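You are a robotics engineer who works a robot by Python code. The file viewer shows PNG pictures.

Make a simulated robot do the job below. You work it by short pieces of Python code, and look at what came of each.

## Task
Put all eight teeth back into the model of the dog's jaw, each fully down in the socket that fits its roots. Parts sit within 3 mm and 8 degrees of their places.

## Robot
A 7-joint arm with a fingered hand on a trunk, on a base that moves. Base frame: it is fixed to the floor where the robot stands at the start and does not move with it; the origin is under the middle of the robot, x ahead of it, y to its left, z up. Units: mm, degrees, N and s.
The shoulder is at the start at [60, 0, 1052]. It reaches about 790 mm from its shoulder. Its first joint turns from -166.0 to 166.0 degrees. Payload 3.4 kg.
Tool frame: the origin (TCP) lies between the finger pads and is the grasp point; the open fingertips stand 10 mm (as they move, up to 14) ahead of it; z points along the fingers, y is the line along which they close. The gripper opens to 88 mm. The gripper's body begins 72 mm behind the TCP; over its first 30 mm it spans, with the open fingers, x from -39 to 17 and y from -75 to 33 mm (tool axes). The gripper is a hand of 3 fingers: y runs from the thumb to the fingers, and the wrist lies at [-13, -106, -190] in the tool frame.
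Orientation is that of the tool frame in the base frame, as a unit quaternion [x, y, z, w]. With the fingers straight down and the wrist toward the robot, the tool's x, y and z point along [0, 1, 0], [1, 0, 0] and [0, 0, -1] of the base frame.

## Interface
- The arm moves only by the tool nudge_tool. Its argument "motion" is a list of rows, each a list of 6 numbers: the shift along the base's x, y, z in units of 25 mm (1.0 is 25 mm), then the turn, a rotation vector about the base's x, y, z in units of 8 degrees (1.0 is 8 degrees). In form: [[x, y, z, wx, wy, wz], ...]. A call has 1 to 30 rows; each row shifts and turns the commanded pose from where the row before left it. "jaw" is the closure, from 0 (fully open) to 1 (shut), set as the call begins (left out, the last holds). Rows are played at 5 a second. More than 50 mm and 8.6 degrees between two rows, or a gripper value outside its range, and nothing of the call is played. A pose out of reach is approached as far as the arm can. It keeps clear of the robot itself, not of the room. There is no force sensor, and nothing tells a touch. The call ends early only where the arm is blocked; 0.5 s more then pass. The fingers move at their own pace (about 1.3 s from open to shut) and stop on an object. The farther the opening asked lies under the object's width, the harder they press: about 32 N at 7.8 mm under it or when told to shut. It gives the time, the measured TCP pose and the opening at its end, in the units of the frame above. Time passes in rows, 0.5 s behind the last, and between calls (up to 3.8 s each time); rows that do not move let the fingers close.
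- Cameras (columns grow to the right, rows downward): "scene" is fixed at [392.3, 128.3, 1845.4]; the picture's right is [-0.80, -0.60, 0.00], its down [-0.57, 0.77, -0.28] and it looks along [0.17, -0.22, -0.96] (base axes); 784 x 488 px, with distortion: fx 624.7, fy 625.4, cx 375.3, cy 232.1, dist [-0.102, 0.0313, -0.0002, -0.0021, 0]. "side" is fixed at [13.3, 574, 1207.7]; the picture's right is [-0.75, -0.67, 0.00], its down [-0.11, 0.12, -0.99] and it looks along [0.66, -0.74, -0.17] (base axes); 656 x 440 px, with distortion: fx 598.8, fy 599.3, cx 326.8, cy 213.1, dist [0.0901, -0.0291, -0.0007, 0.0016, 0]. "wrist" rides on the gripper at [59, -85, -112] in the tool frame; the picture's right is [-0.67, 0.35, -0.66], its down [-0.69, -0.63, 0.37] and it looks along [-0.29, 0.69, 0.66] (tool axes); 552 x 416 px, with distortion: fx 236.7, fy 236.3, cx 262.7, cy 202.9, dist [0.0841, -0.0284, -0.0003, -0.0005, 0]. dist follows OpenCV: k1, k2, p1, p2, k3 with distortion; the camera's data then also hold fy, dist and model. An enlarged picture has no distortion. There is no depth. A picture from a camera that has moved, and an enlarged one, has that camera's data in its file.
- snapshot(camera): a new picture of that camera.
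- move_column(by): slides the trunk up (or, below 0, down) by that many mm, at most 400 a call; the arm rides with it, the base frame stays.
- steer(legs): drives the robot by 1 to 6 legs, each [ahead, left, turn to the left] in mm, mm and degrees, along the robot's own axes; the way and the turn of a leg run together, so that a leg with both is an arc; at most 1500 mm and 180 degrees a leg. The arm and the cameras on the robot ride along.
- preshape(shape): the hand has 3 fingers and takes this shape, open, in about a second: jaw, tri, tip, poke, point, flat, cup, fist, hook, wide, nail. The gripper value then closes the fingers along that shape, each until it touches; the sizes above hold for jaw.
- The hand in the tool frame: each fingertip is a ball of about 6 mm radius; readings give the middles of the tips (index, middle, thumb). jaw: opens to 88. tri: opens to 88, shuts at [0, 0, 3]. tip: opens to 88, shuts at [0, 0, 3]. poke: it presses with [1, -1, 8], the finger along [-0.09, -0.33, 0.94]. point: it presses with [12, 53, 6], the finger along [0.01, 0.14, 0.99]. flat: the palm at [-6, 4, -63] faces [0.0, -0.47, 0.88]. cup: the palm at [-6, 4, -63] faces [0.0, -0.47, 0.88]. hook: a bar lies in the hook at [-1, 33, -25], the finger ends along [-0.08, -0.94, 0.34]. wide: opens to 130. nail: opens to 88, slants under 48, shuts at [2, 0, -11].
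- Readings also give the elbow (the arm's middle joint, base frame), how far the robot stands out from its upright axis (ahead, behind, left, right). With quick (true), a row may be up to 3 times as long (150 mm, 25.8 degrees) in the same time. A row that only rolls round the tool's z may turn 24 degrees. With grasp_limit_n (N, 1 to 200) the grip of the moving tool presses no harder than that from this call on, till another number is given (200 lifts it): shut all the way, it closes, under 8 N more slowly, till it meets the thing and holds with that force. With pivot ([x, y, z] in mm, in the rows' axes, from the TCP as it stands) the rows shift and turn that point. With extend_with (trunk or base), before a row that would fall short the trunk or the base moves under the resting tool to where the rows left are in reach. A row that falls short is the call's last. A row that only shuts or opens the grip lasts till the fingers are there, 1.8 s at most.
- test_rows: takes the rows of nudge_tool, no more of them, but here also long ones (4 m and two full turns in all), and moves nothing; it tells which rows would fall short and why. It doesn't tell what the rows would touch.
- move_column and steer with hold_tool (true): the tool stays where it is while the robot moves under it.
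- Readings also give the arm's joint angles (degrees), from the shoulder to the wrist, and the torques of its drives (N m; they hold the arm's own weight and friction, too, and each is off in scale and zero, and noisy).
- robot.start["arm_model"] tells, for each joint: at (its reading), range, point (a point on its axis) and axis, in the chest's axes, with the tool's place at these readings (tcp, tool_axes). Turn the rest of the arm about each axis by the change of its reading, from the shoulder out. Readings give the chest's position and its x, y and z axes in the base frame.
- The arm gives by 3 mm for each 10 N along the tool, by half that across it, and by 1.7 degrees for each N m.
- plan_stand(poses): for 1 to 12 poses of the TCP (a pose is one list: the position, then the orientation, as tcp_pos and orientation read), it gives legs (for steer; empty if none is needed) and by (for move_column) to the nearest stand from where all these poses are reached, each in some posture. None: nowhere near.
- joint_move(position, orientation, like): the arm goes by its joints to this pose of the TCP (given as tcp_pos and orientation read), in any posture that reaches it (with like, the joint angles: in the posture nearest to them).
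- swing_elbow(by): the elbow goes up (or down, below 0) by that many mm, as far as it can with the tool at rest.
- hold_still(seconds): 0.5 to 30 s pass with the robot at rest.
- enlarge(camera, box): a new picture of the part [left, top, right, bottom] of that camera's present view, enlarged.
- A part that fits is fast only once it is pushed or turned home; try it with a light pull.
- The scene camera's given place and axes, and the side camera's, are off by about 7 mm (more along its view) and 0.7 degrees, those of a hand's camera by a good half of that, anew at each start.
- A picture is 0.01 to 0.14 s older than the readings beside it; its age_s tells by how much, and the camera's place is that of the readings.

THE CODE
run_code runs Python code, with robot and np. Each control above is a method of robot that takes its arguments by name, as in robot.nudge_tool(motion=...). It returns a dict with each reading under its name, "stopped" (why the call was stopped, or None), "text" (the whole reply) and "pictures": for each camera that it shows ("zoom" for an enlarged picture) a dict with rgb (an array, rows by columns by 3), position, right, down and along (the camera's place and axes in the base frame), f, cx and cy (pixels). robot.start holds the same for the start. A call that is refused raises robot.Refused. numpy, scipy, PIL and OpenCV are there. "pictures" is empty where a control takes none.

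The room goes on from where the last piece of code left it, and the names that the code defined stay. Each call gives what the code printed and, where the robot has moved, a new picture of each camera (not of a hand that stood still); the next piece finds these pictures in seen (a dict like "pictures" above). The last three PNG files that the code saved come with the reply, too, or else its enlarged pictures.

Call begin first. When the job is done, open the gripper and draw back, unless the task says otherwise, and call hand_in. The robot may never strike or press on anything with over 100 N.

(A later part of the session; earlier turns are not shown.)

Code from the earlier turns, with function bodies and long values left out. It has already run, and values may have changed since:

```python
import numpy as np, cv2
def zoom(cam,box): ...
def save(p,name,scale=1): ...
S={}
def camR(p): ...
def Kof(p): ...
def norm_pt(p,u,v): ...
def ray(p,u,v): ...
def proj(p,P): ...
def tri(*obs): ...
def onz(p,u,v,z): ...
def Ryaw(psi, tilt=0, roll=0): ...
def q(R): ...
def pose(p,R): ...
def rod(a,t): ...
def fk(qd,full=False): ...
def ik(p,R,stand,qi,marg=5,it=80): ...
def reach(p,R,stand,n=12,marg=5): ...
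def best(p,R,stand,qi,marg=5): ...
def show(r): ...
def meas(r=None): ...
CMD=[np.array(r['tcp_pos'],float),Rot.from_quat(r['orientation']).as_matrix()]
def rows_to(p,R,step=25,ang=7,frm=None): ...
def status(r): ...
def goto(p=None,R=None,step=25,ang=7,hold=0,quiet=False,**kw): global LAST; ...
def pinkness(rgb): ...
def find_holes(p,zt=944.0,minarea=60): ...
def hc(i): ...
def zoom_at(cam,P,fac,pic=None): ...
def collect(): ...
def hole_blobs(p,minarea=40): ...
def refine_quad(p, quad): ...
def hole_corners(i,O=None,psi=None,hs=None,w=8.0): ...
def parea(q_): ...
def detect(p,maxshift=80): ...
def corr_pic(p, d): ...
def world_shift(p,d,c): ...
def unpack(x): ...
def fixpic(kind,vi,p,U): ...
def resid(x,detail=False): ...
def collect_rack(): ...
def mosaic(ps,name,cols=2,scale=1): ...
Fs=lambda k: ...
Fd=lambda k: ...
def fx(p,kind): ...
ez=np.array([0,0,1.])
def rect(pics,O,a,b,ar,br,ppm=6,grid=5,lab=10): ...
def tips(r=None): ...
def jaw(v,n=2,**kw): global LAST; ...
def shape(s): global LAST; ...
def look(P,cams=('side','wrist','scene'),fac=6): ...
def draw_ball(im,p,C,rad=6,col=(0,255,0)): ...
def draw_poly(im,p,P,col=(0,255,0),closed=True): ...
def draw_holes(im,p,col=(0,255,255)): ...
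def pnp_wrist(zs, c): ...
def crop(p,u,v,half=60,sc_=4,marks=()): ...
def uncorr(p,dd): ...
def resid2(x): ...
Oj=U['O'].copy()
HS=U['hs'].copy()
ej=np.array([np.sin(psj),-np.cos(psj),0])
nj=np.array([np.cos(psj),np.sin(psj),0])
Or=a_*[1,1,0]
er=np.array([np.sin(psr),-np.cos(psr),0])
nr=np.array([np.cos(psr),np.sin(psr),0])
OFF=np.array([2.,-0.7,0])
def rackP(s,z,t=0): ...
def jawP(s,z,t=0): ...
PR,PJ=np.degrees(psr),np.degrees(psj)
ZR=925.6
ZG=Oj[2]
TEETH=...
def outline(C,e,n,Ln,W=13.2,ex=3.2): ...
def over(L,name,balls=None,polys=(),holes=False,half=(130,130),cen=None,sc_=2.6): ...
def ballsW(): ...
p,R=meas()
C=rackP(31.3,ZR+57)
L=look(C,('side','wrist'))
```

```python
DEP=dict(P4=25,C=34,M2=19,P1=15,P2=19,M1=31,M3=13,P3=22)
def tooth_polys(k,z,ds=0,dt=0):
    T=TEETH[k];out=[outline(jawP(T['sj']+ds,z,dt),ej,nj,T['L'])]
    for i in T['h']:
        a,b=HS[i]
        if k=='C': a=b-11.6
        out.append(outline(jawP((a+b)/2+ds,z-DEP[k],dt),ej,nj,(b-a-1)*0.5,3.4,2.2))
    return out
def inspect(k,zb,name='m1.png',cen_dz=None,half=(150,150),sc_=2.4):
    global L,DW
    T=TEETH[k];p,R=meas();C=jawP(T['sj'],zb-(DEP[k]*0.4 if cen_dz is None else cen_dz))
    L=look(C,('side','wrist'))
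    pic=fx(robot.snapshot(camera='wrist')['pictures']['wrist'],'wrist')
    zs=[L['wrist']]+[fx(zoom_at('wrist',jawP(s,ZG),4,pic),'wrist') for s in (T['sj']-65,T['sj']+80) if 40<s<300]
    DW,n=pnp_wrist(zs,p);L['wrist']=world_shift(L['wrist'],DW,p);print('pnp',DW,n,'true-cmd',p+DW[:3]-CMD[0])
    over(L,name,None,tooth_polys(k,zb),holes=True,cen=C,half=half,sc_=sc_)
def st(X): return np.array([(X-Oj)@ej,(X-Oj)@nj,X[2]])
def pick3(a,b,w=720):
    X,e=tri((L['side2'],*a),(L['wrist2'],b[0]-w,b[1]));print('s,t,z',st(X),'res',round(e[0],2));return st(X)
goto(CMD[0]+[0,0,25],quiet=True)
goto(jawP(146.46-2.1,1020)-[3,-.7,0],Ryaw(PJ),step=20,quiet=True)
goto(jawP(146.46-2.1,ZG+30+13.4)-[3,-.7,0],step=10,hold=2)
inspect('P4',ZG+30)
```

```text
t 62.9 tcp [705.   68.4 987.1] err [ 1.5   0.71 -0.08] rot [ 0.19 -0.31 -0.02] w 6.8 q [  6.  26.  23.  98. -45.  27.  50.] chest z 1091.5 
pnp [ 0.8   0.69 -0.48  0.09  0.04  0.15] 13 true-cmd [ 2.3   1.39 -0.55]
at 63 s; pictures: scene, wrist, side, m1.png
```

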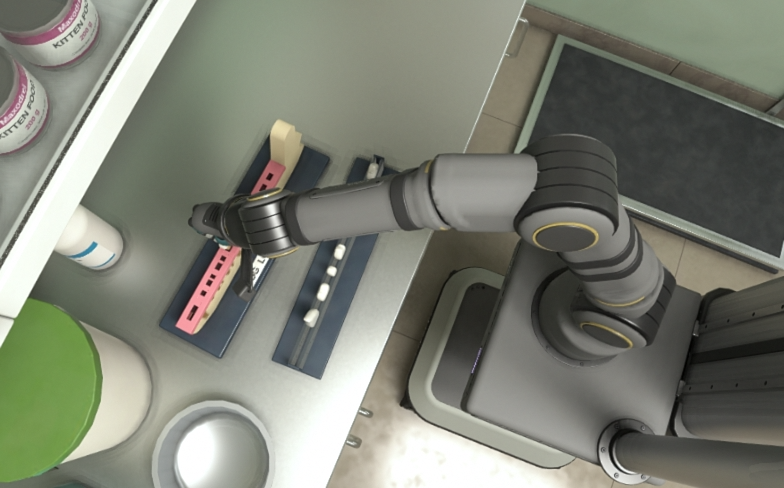

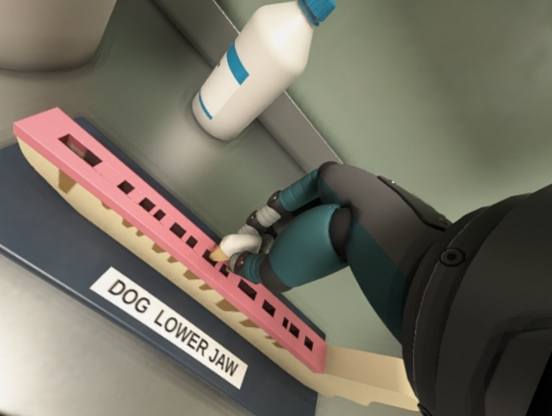

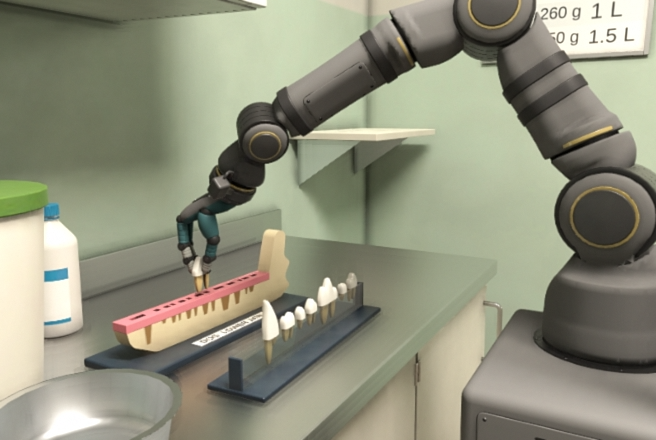

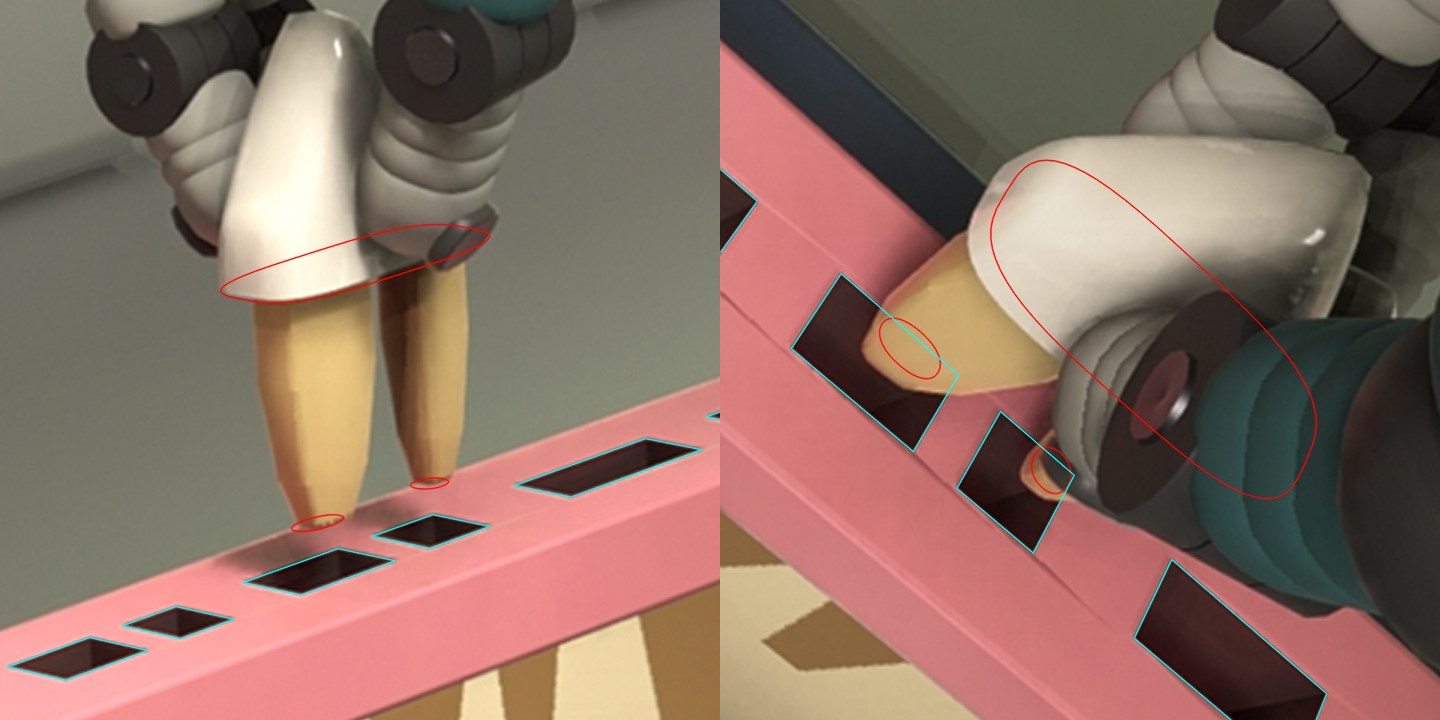

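```python
print(HS[[6,7]].mean(1))
pick3((325,524),(895,359));pick3((427,481),(1040,478))
def off2(da,db,P):
    a=proj(L['side2'],P)[0]+da;b=proj(L['wrist2'],P)[0]+db
    X,e=tri((L['side2'],*a),(L['wrist2'],*b));d=st(X)-st(P);print('offset s,t,z',d,'res',round(e[0],2));return d
off2((0,0),(-22,3),jawP(135,ZG+30))
```

```text
[139.65 155.54]
s,t,z [138.99  -1.72 949.08] res 0.0
s,t,z [154.5   -1.25 949.43] res 0.38
offset s,t,z [-1.61 -1.74  0.61] res 0.1
at 63 s; pictures: none, as the robot has not moved
```

```python
def mv(ds=0,dt=0,dz=0,step=3,hold=2,**kw): return goto(CMD[0]+ej*ds+nj*dt+ez*dz,step=step,hold=hold,**kw)
mv(1.1,1.5,-2,hold=1,quiet=True);mv(dz=-8)
inspect('P4',ZG+20.4)
```

```text
t 64.7 tcp [706.6  66.5 977.3] err [ 1.43 -0.37  0.12] rot [ 0.19 -0.31 -0.02] w 6.8 q [  6.  27.  22.  98. -46.  26.  52.] chest z 1091.5 
pnp [1.9  1.28 0.44 0.05 0.02 0.13] 11 true-cmd [3.32 0.9  0.57]
at 65 s; pictures: scene, wrist, side, m1.png
```

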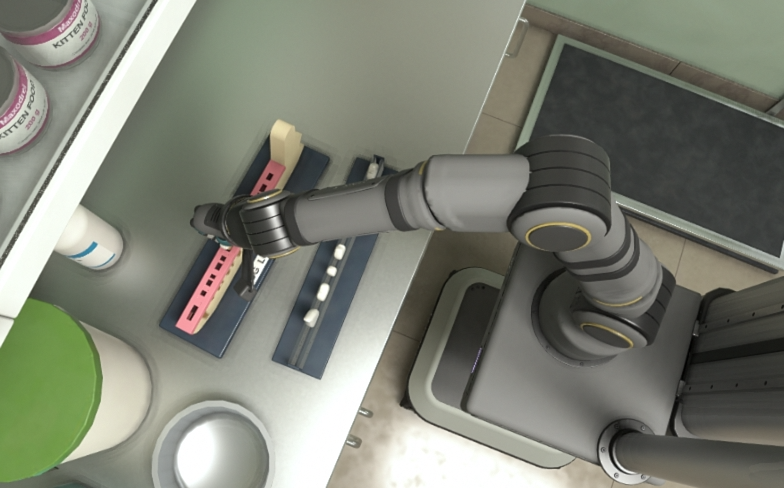

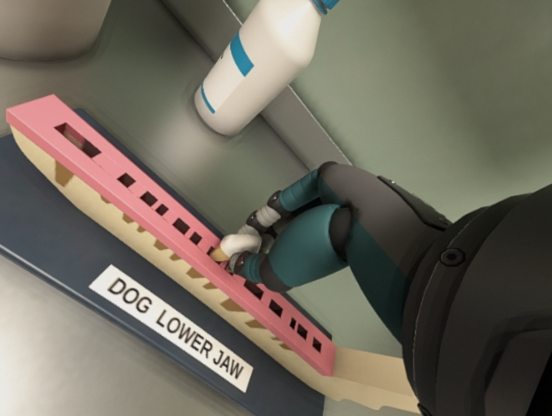

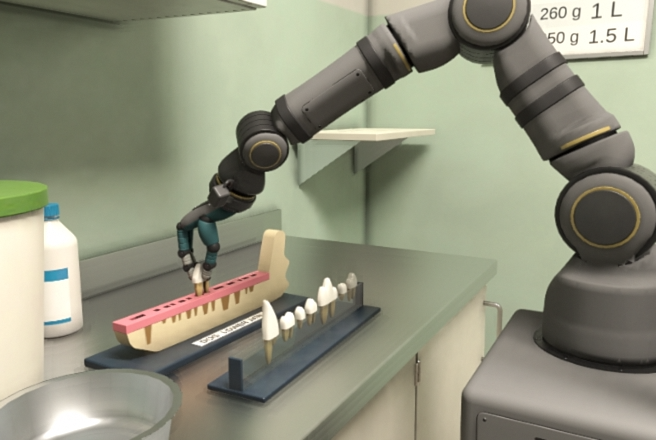

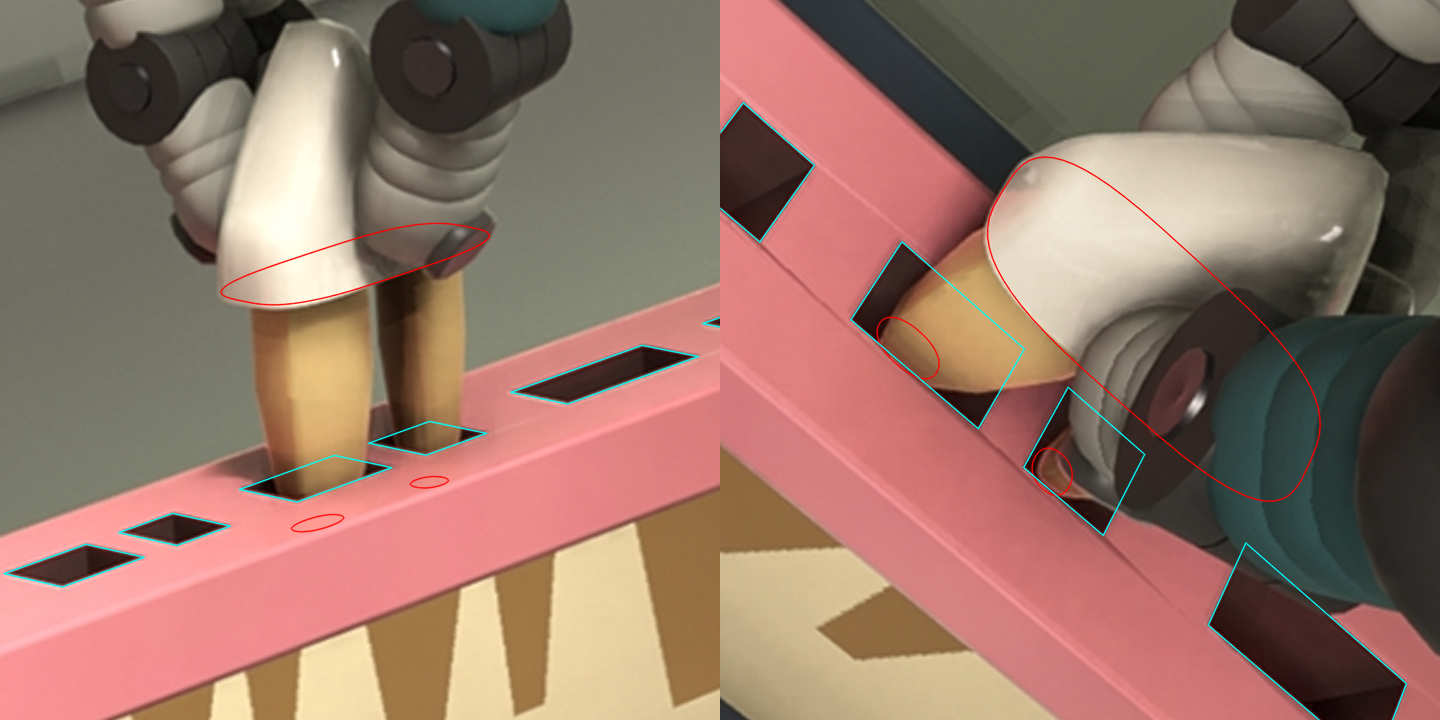

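```python
mv(dz=-20.5,step=2.5)
inspect('P4',ZG,cen_dz=-3)
```

```text
t 67.0 tcp [707.6  66.6 956.3] err [ 2.43 -0.27 -0.38] rot [ 0.35 -0.29 -0.02] w 6.8 q [  3.  29.  18.  99. -49.  23.  56.] chest z 1091.6 
pnp [0.96 1.51 0.86 0.09 0.05 0.14] 10 true-cmd [3.39 1.24 0.48]
at 67 s; pictures: scene, wrist, side, m1.png
```

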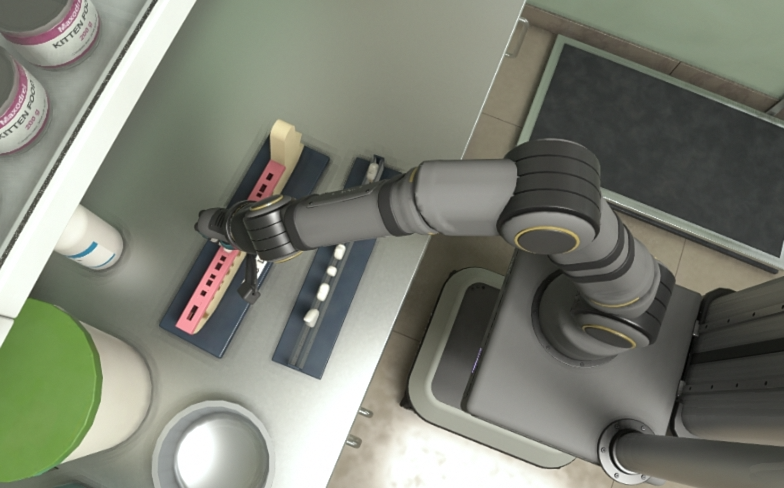

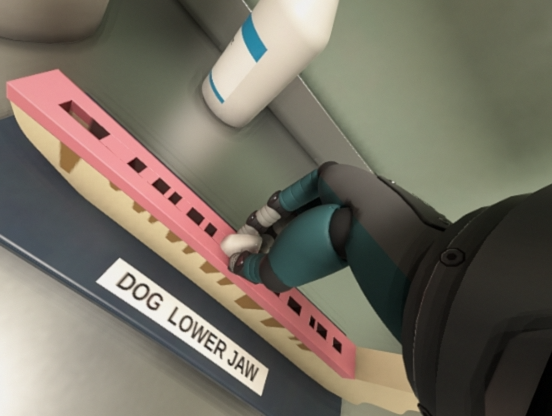

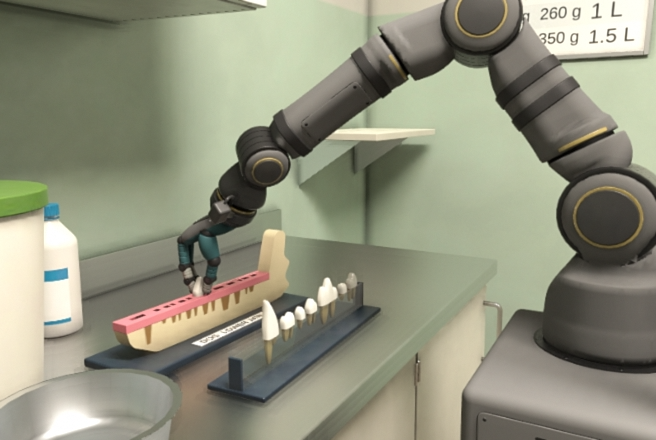

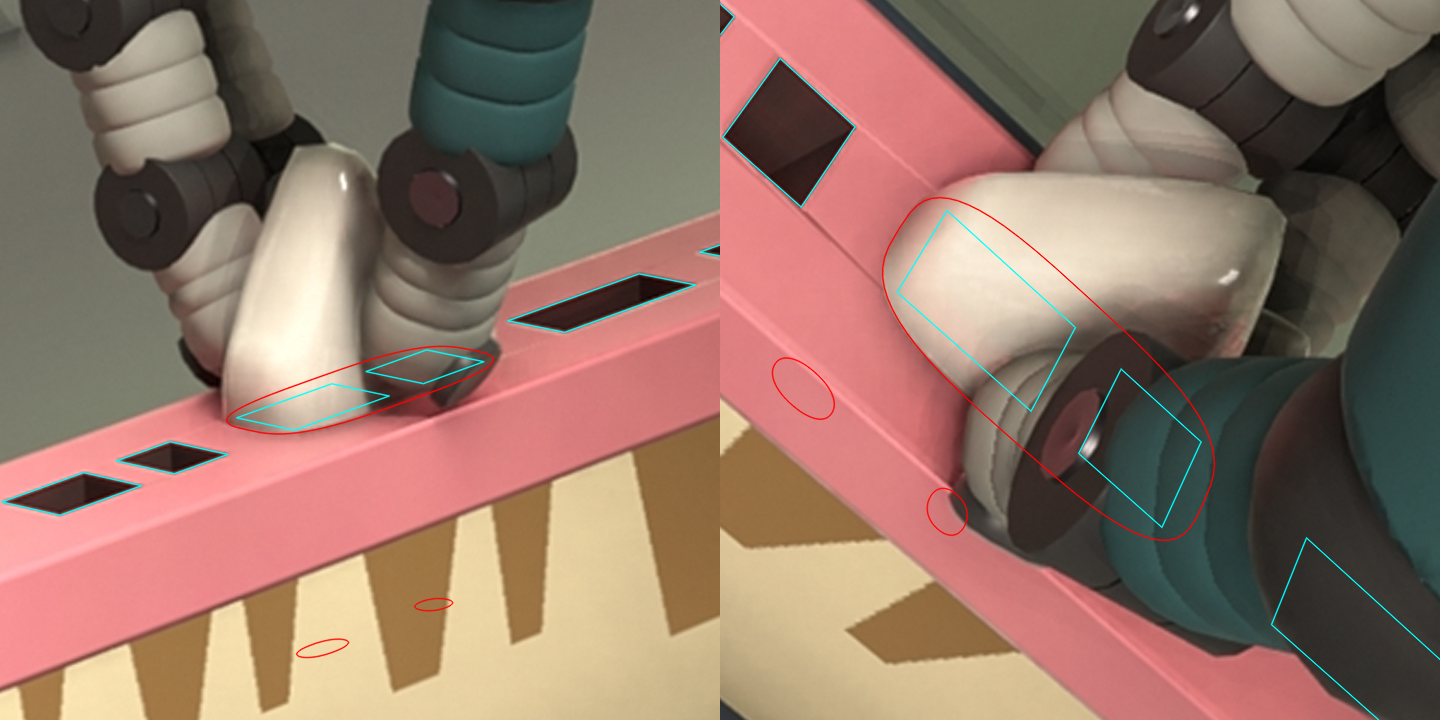

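```python
mv(dz=-1,hold=1)
jaw(0.68,n=3)
goto(CMD[0]+[0,0,60],step=12,hold=1)
inspect('P4',ZG,cen_dz=-8)
```

```text
t 67.5 tcp [707.5  66.5 956.2] err [ 2.33 -0.37  0.52] rot [ 0.35 -0.29 -0.02] w 6.8 q [  3.  29.  18. 100. -49.  23.  56.] chest z 1091.6 
jaw 0.68 w 26.9 [[5.1, 20.0, 2.1], [-8.3, 19.7, 2.8], [0.3, -20.7, 3.0]] 
t 70.8 tcp [ 707.1   66.  1014.6] err [ 1.93 -0.87 -1.08] rot [-0.09  0.07 -0.11] w 26.9 q [  8.  24.  25.  96. -39.  32.  44.] chest z 1091.5 
pnp [ 2.27  0.18  1.17 -0.06 -0.05  0.07] 14 true-cmd [ 4.19 -0.7   0.09]
at 71 s; pictures: scene, wrist, side, m1.png
```

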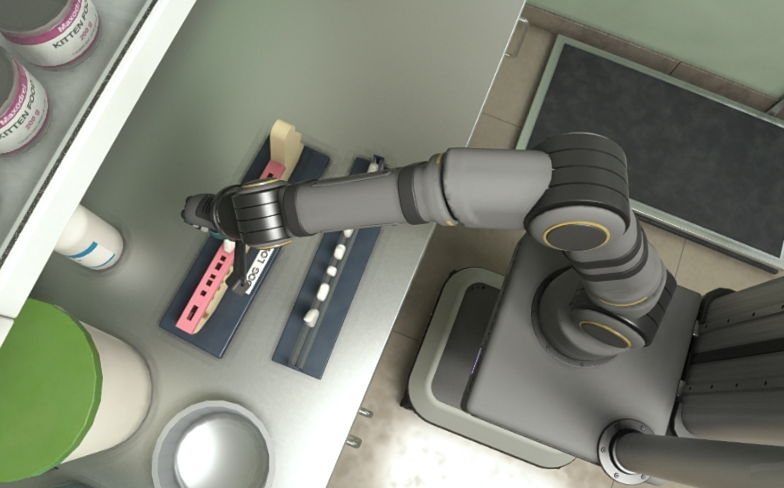

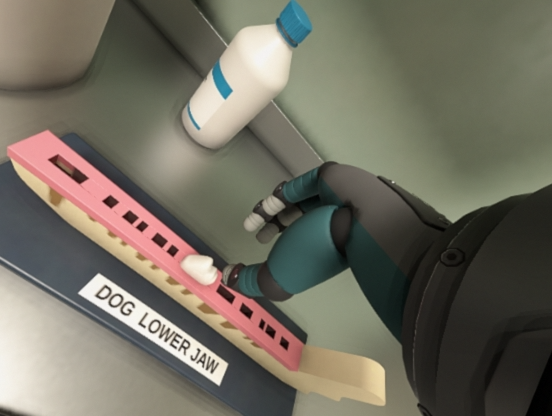

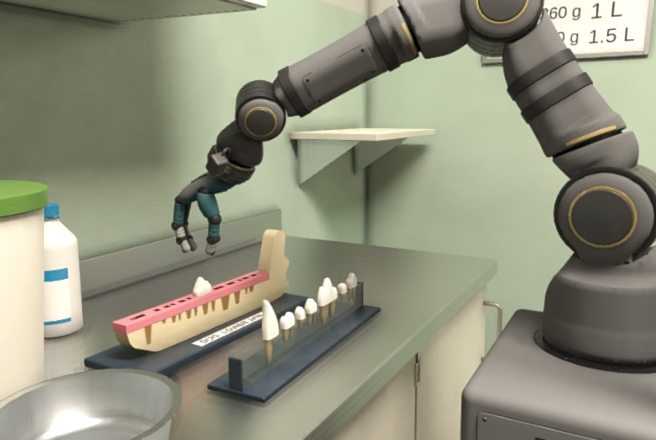

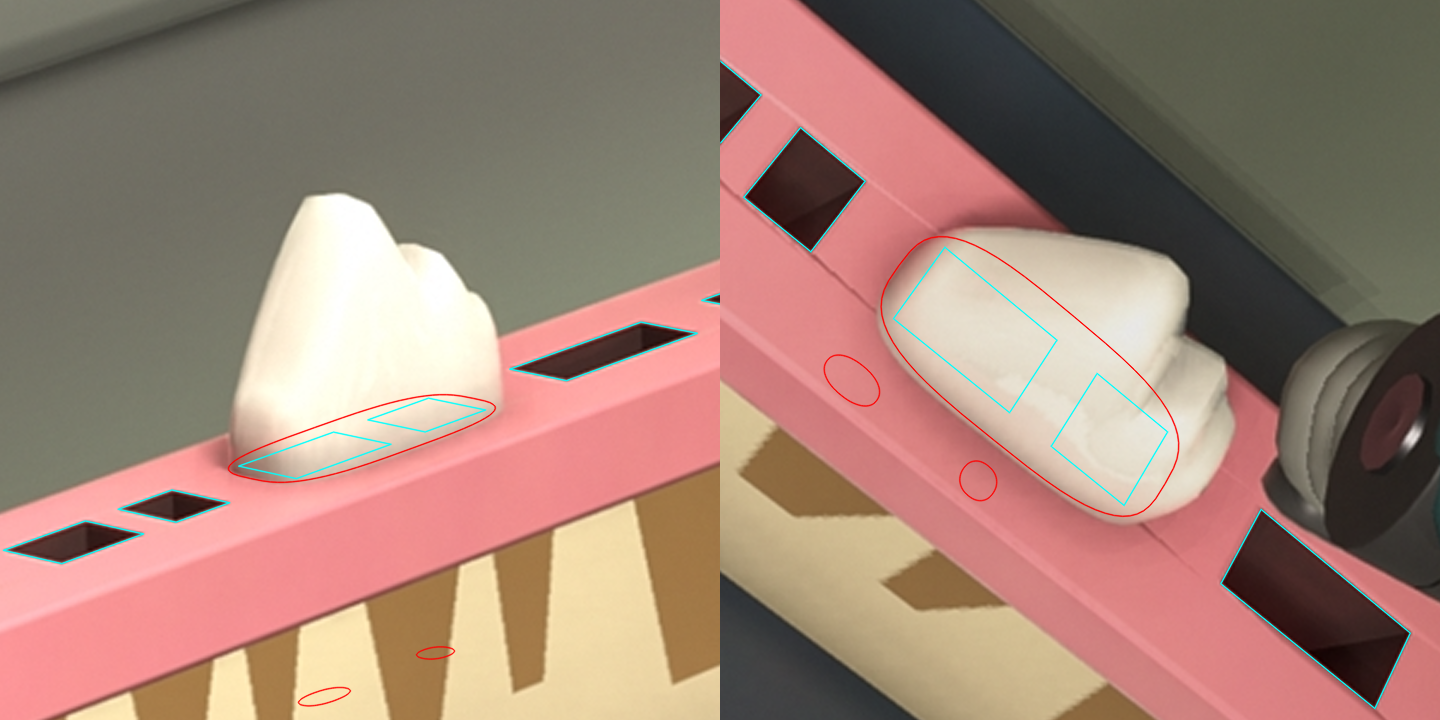

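```python
ims=[]
goto(rackP(150.35+59,1015,-5)-OFF,Ryaw(PR),quiet=True)
for s in (150.35,284.5):
    goto(rackP(s+59,990,-5)-OFF,Ryaw(PR),hold=2)
    pic=fx(robot.snapshot(camera='wrist')['pictures']['wrist'],'wrist')
    zs=[fx(zoom_at('wrist',rackP(s+d_,935),6,pic),'wrist') for d_ in (0,-35,35)]
    ims.append(rect(zs,Or,er,ez,(s-52,s+52),(910,965),10))
mosaic(ims,'m1.png',1)
```

```text
t 73.5 tcp [574.3 -49.7 989.3] err [ 1.64 -0.18 -0.7 ] rot [-0.07 -0.09 -0.15] w 26.9 q [ 19.  -8.  18. 139.  16.  13. -16.] chest z 1091.5 
t 75.7 tcp [ 610.6 -179.8  989.4] err [ 2.61 -0.86 -0.6 ] rot [ 0.09 -0.07 -0.15] w 26.9 q [ 17.  -0. -11. 130.  47.  24. -68.] chest z 1091.5
at 76 s; pictures: scene, wrist, side, m1.png
```

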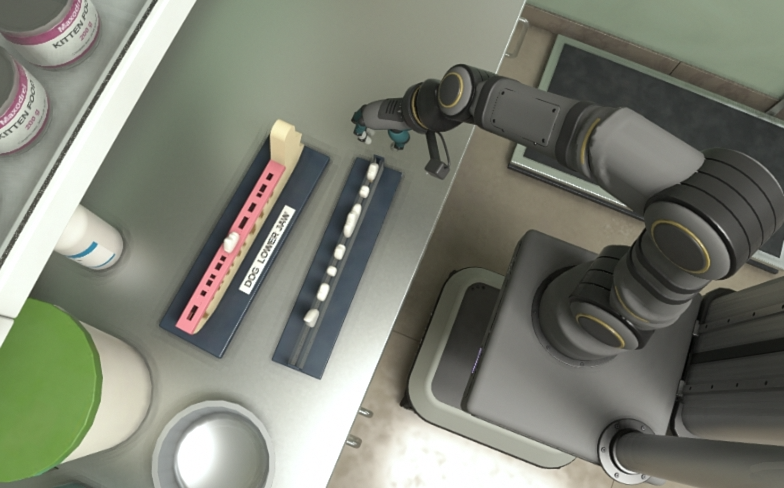

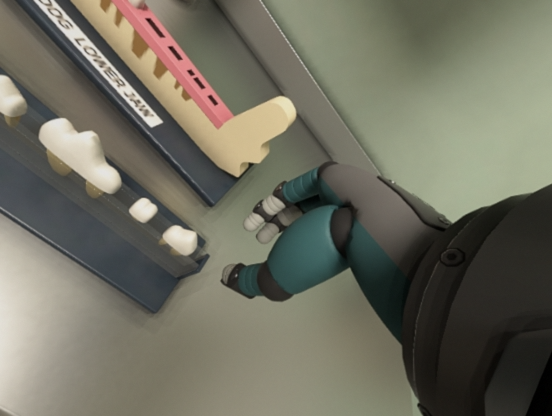

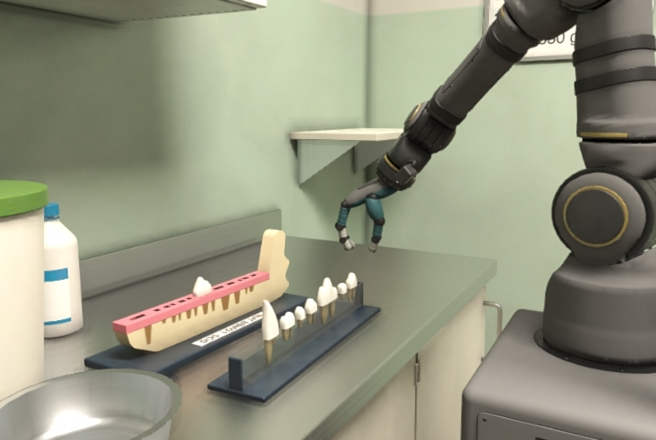

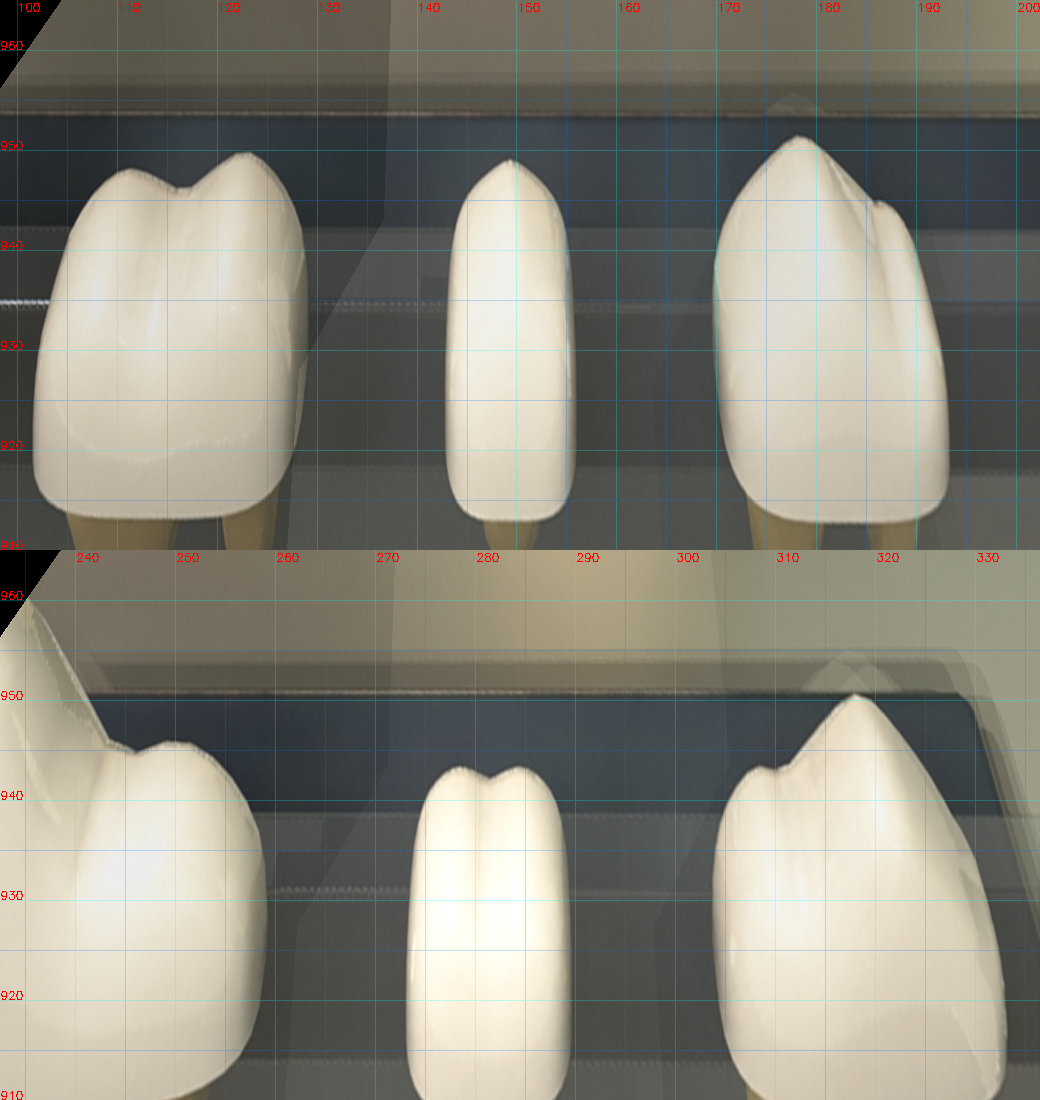

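```python
TEETH['M3'].update(s=283.6,L=16.4);TEETH['P1'].update(s=150.1,L=13.2);TEETH['P3'].update(s=319.6,L=28);TEETH['M1'].update(s=234.3,L=55)
def inspect_rack(k,name='m1.png',dz=8,half=(130,130),sc_=720/260,lift=0):
    global L
    T=TEETH[k];C=rackP(T['s'],ZR+lift+dz)
    L=look(C,('side','wrist'))
    over(L,name,ballsW(),[outline(rackP(T['s'],ZR+lift),er,nr,T['L'])],cen=C,half=half,sc_=sc_)
    p,R=meas();print('tcp s,t,z',rt(p),'tips',tips().tolist())
def rt(X): return np.array([(X-Or)@er,(X-Or)@nr,X[2]])
goto(rackP(283.6,1010)-OFF,quiet=True)
shape('tip');jaw(0.68)
goto(rackP(283.6,950)-[1,-1.5,0],step=12,hold=2)
inspect_rack('M3',dz=12)
```

```text
tip 83.0 [[0.3, 49.3, 2.2], [-7.9, -3.2, -35.9], [-0.7, -48.8, 2.1]]
jaw 0.68 w 26.9 [[0.6, 19.2, 3.2], [-8.0, -3.1, -40.5], [0.0, -19.3, 3.4]] 
t 81.5 tcp [ 598.9 -120.4  949. ] err [ 0.86 -1.36 -1.  ] rot [-0.07 -0.09 -0.15] w 26.8 q [ 10.   2.  -6. 137.  65.  12. -78.] chest z 1091.5 
tcp s,t,z [283.43  -0.1  949.  ] tips [[1.3, 20.1, 4.3], [-6.9, -3.7, -39.0], [0.0, -19.3, 3.4]]
at 82 s; pictures: scene, wrist, side, m1.png
```

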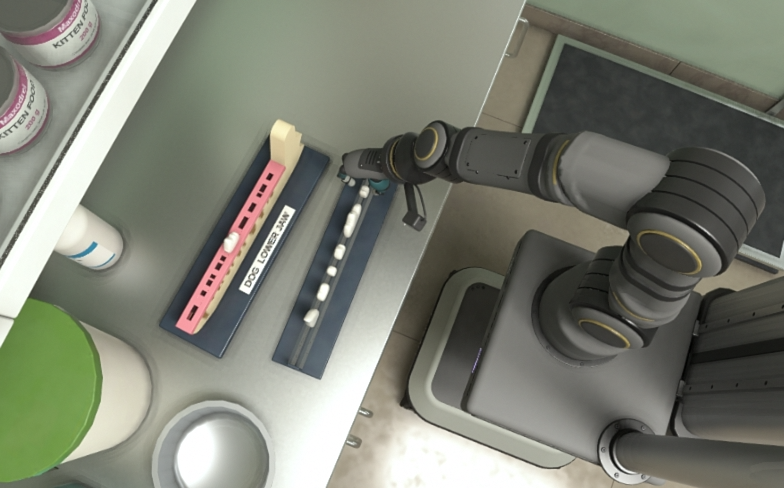

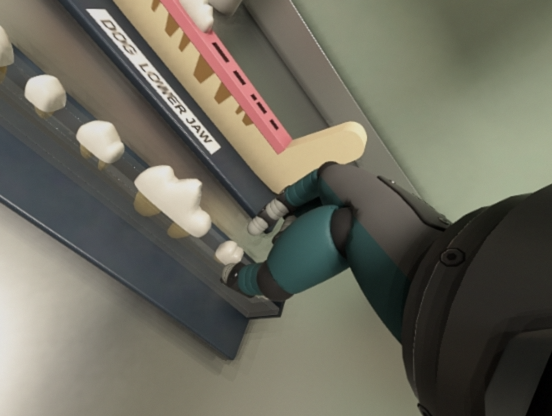

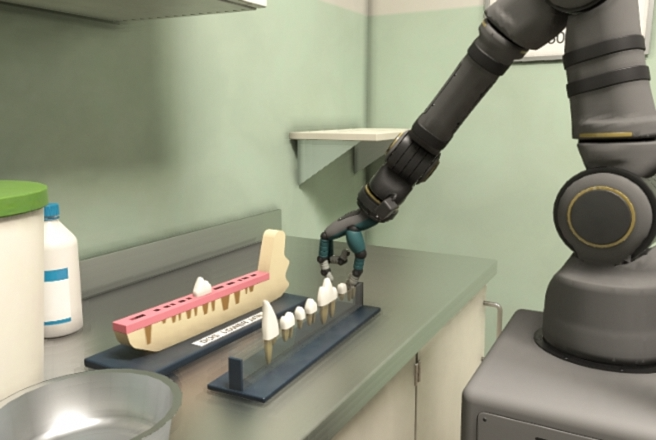

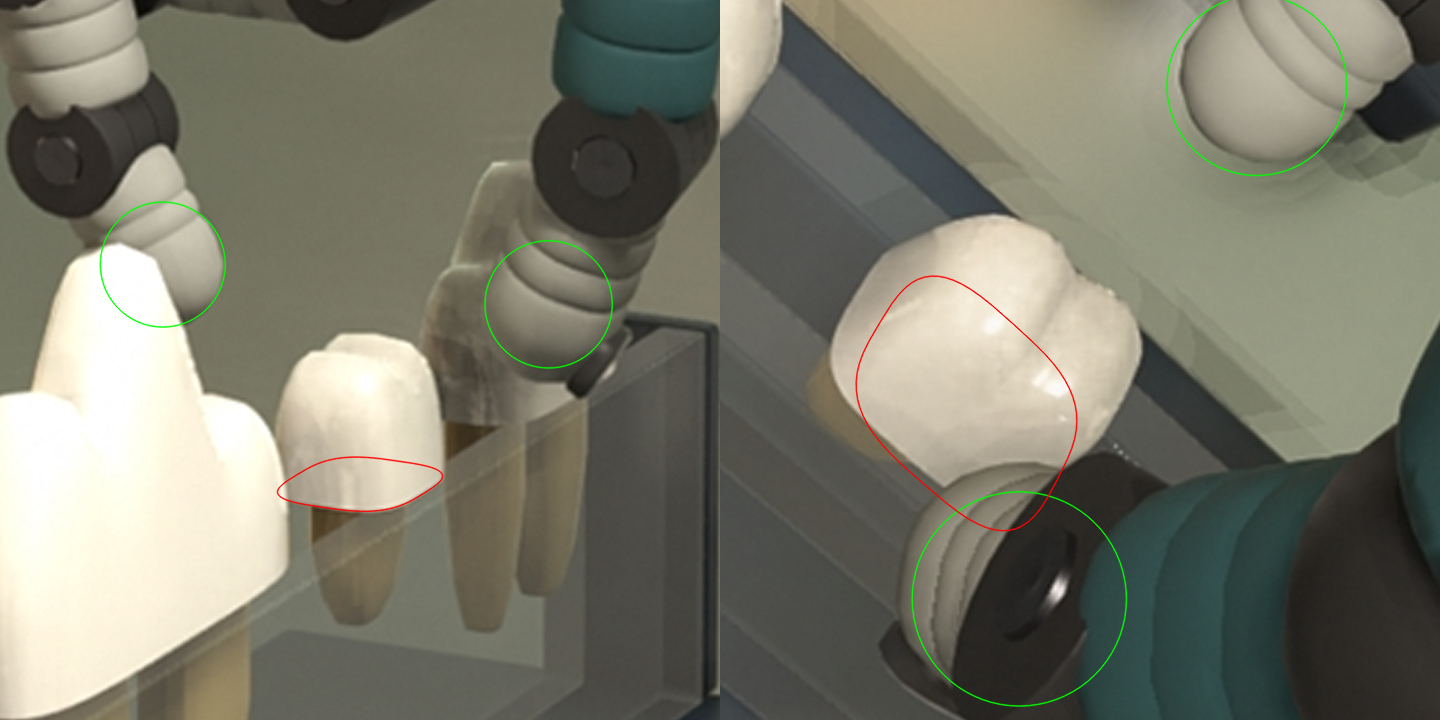

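```python
def wrist_fix(P,duv):
    # P appears duv away from its prediction; shift the camera horizontally to explain it
    w=L['wrist2'];uv=proj(w,P)[0]+duv;X=onz(w,*uv,P[2]);d=P-X
    for k in ('wrist','wrist2'): L[k]=world_shift(L[k],np.r_[d,0,0,0],P)
    print('wrist shift s,t',d@er,d@nr);return d
def pickr(a,b,w=720):
    X,e=tri((L['side2'],*a),(L['wrist2'],b[0]-w,b[1]));print('rack s,t,z',rt(X),'res',round(e[0],2));return rt(X)
wrist_fix(rackP(283.6,ZR),np.array([-20,-27]))
pickr((547,315),(1003,585));pickr((161,260),(1262,82))
```

```text
wrist shift s,t 2.168286731508416 -0.5179135052949702
rack s,t,z [285.11 -18.74 943.89] res 0.23
rack s,t,z [285.    21.19 944.  ] res 0.41
at 82 s; pictures: none, as the robot has not moved
```

```python
def mr(ds=0,dt=0,dz=0,step=5,hold=2,**kw): return goto(CMD[0]+er*ds+nr*dt+ez*dz,step=step,hold=hold,**kw)
mr(-1.5,-0.7,-10.5)
jaw(0.76)
jaw(1.0,n=6,grasp_limit_n=8)
inspect_rack('M3',dz=5)
```

```text
t 82.6 tcp [ 599.  -118.2  939.1] err [ 2.03 -0.43 -0.4 ] rot [-0.07 -0.09 -0.15] w 26.8 q [ 11.   4.  -5. 138.  75.  11. -88.] chest z 1091.5 
jaw 0.76 w 19.5 [[1.7, 14.3, 3.0], [-7.6, -4.0, -41.1], [-0.7, -15.5, 2.2]] 
jaw 1.0 w 6.1 [[1.7, 7.4, 4.0], [-7.1, -2.3, -48.5], [0.0, -11.0, 2.9]] 
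tcp s,t,z [281.17   0.72 939.2 ] tips [[1.7, 7.4, 4.0], [-7.1, -2.3, -48.5], [0.0, -11.0, 2.9]]
at 86 s; pictures: scene, wrist, side, m1.png
```

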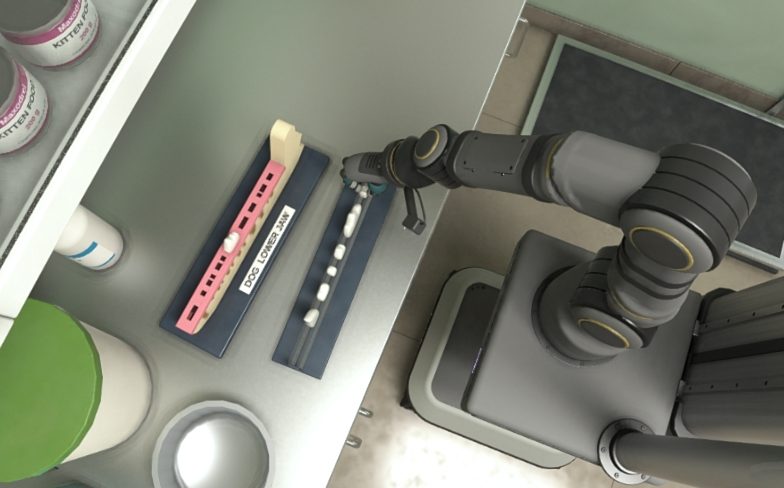

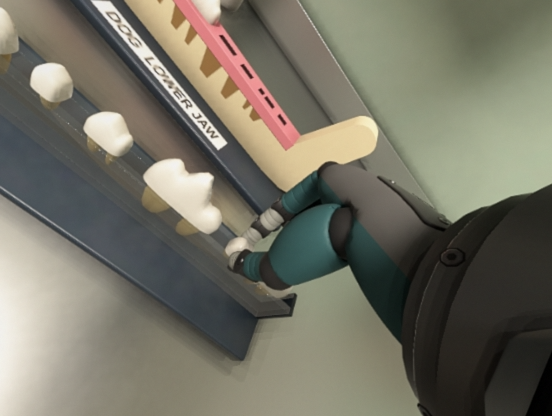

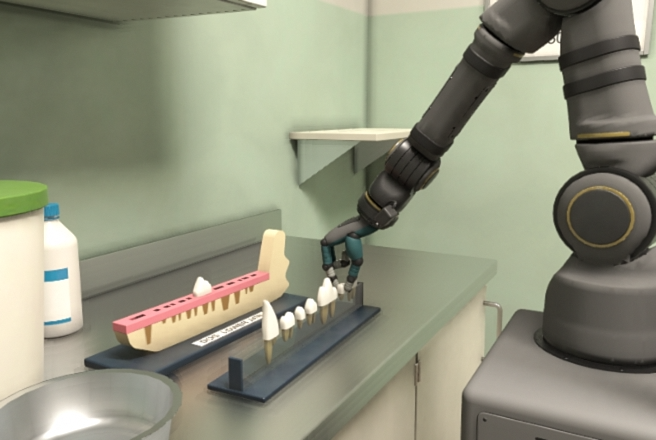

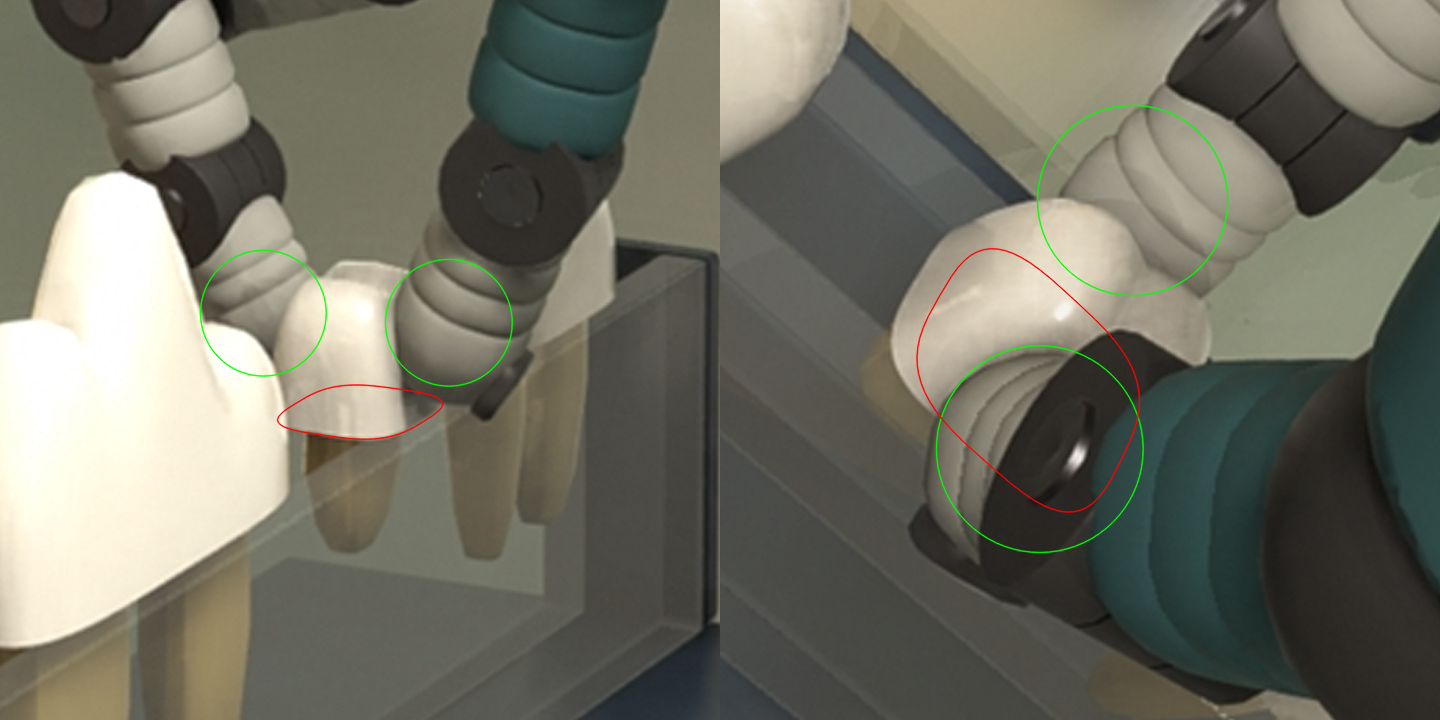

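```python
mr(dz=20,hold=0,quiet=True);mr(dz=30,step=10)
inspect_rack('M3',dz=0,lift=50)
```

```text
t 88.4 tcp [ 599.3 -116.6  988.9] err [ 2.33  1.17 -0.6 ] rot [-0.05 -0.25 -0.15] w 6.1 q [ 11.  -4.  -5. 135.  36.  17. -48.] chest z 1091.5 
tcp s,t,z [279.87   1.29 988.9 ] tips [[1.7, 7.4, 4.0], [-6.6, -1.1, -48.3], [0.0, -11.0, 2.9]]
at 88 s; pictures: scene, wrist, side, m1.png
```

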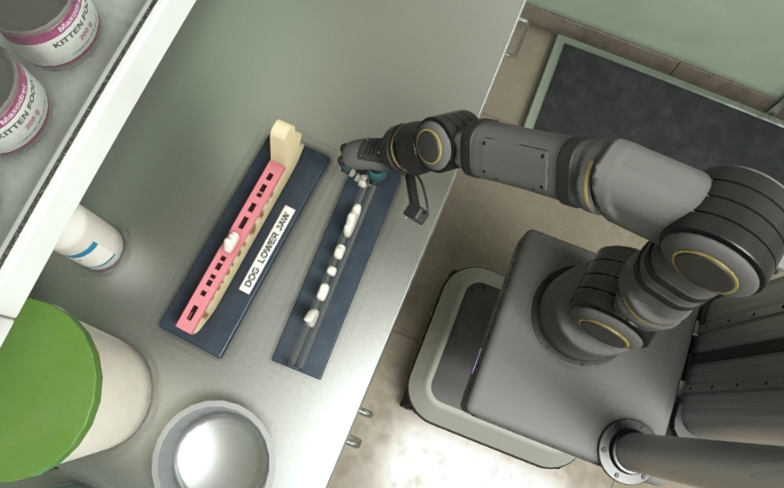

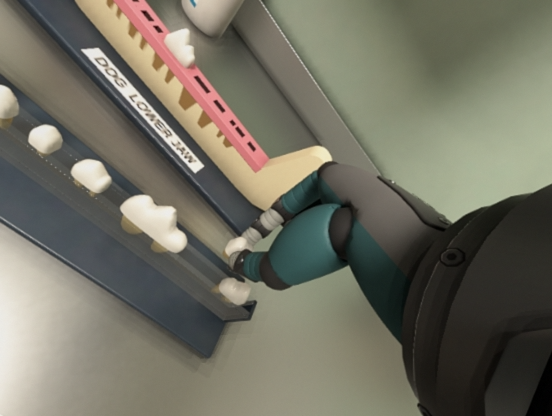

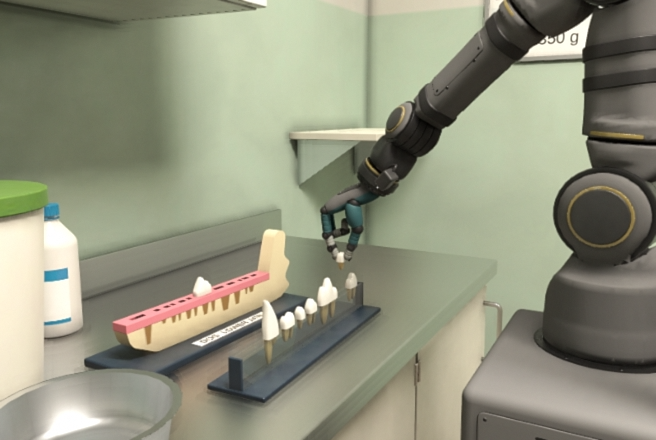

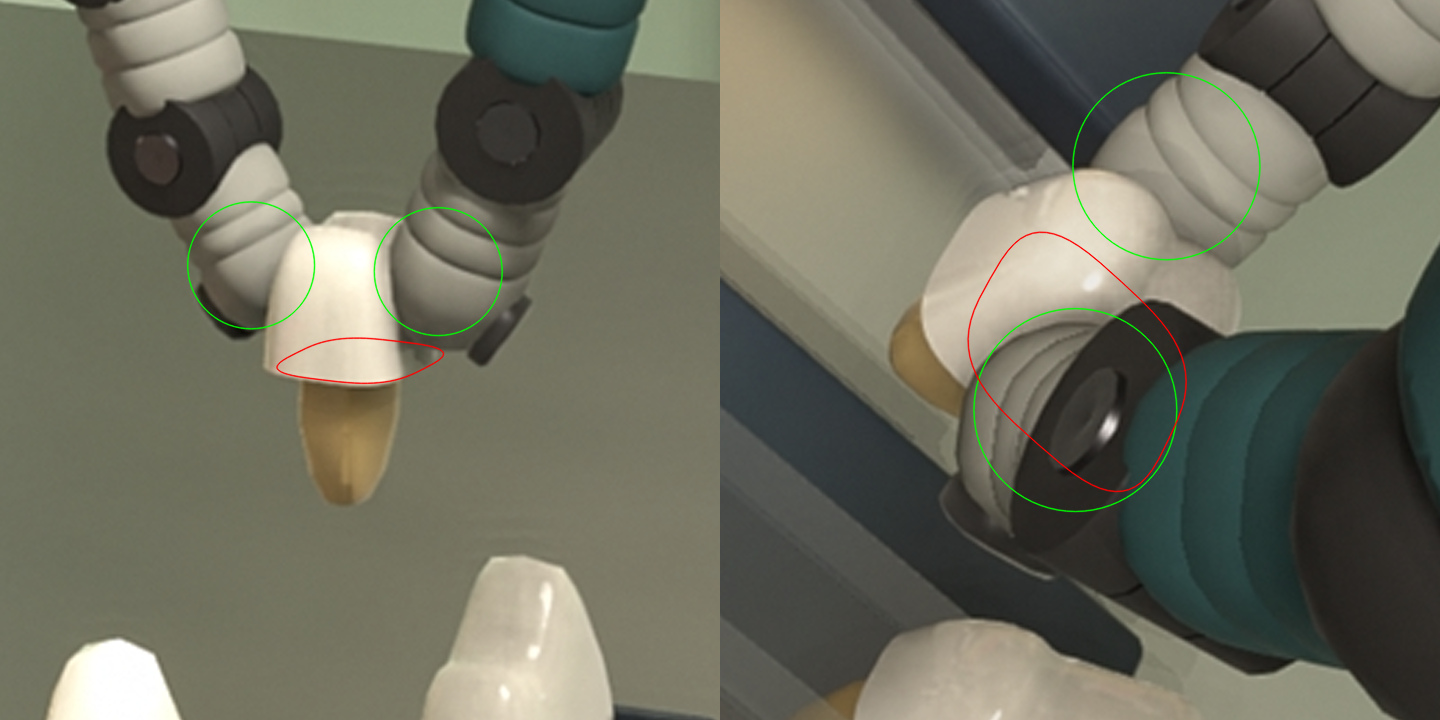

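```python
print('gum end',st(onz(fx(S['j3'],'scene'),430,89,ZG)),st(onz(fx(S['j3'],'scene'),514,127,ZG)))
goto(jawP(245,995,-50),Ryaw(PJ),step=20,quiet=True)
goto(jawP(250,995,0)-[2.5,0,0],step=15,quiet=True)
goto(jawP(263.2,ZG+13+5+13)-[2.2,0,0],step=8,hold=2)
inspect('M3',ZG+18,half=(130,130),sc_=720/260)
```

```text
gum end [289.55  11.92 943.78] [289.84 -12.58 943.78]
t 93.1 tcp [727.3 -51.4 973.1] err [ 2.18 -1.39 -1.68] rot [0.07 0.09 0.3 ] w 6.1 q [  7.  23.   2. 103.  -1.  17.   0.] chest z 1091.2 
pnp [ 0.84 -0.62  0.63  0.    0.04  0.  ] 5 true-cmd [ 3.03 -2.01 -1.05]
at 93 s; pictures: scene, wrist, side, m1.png
```

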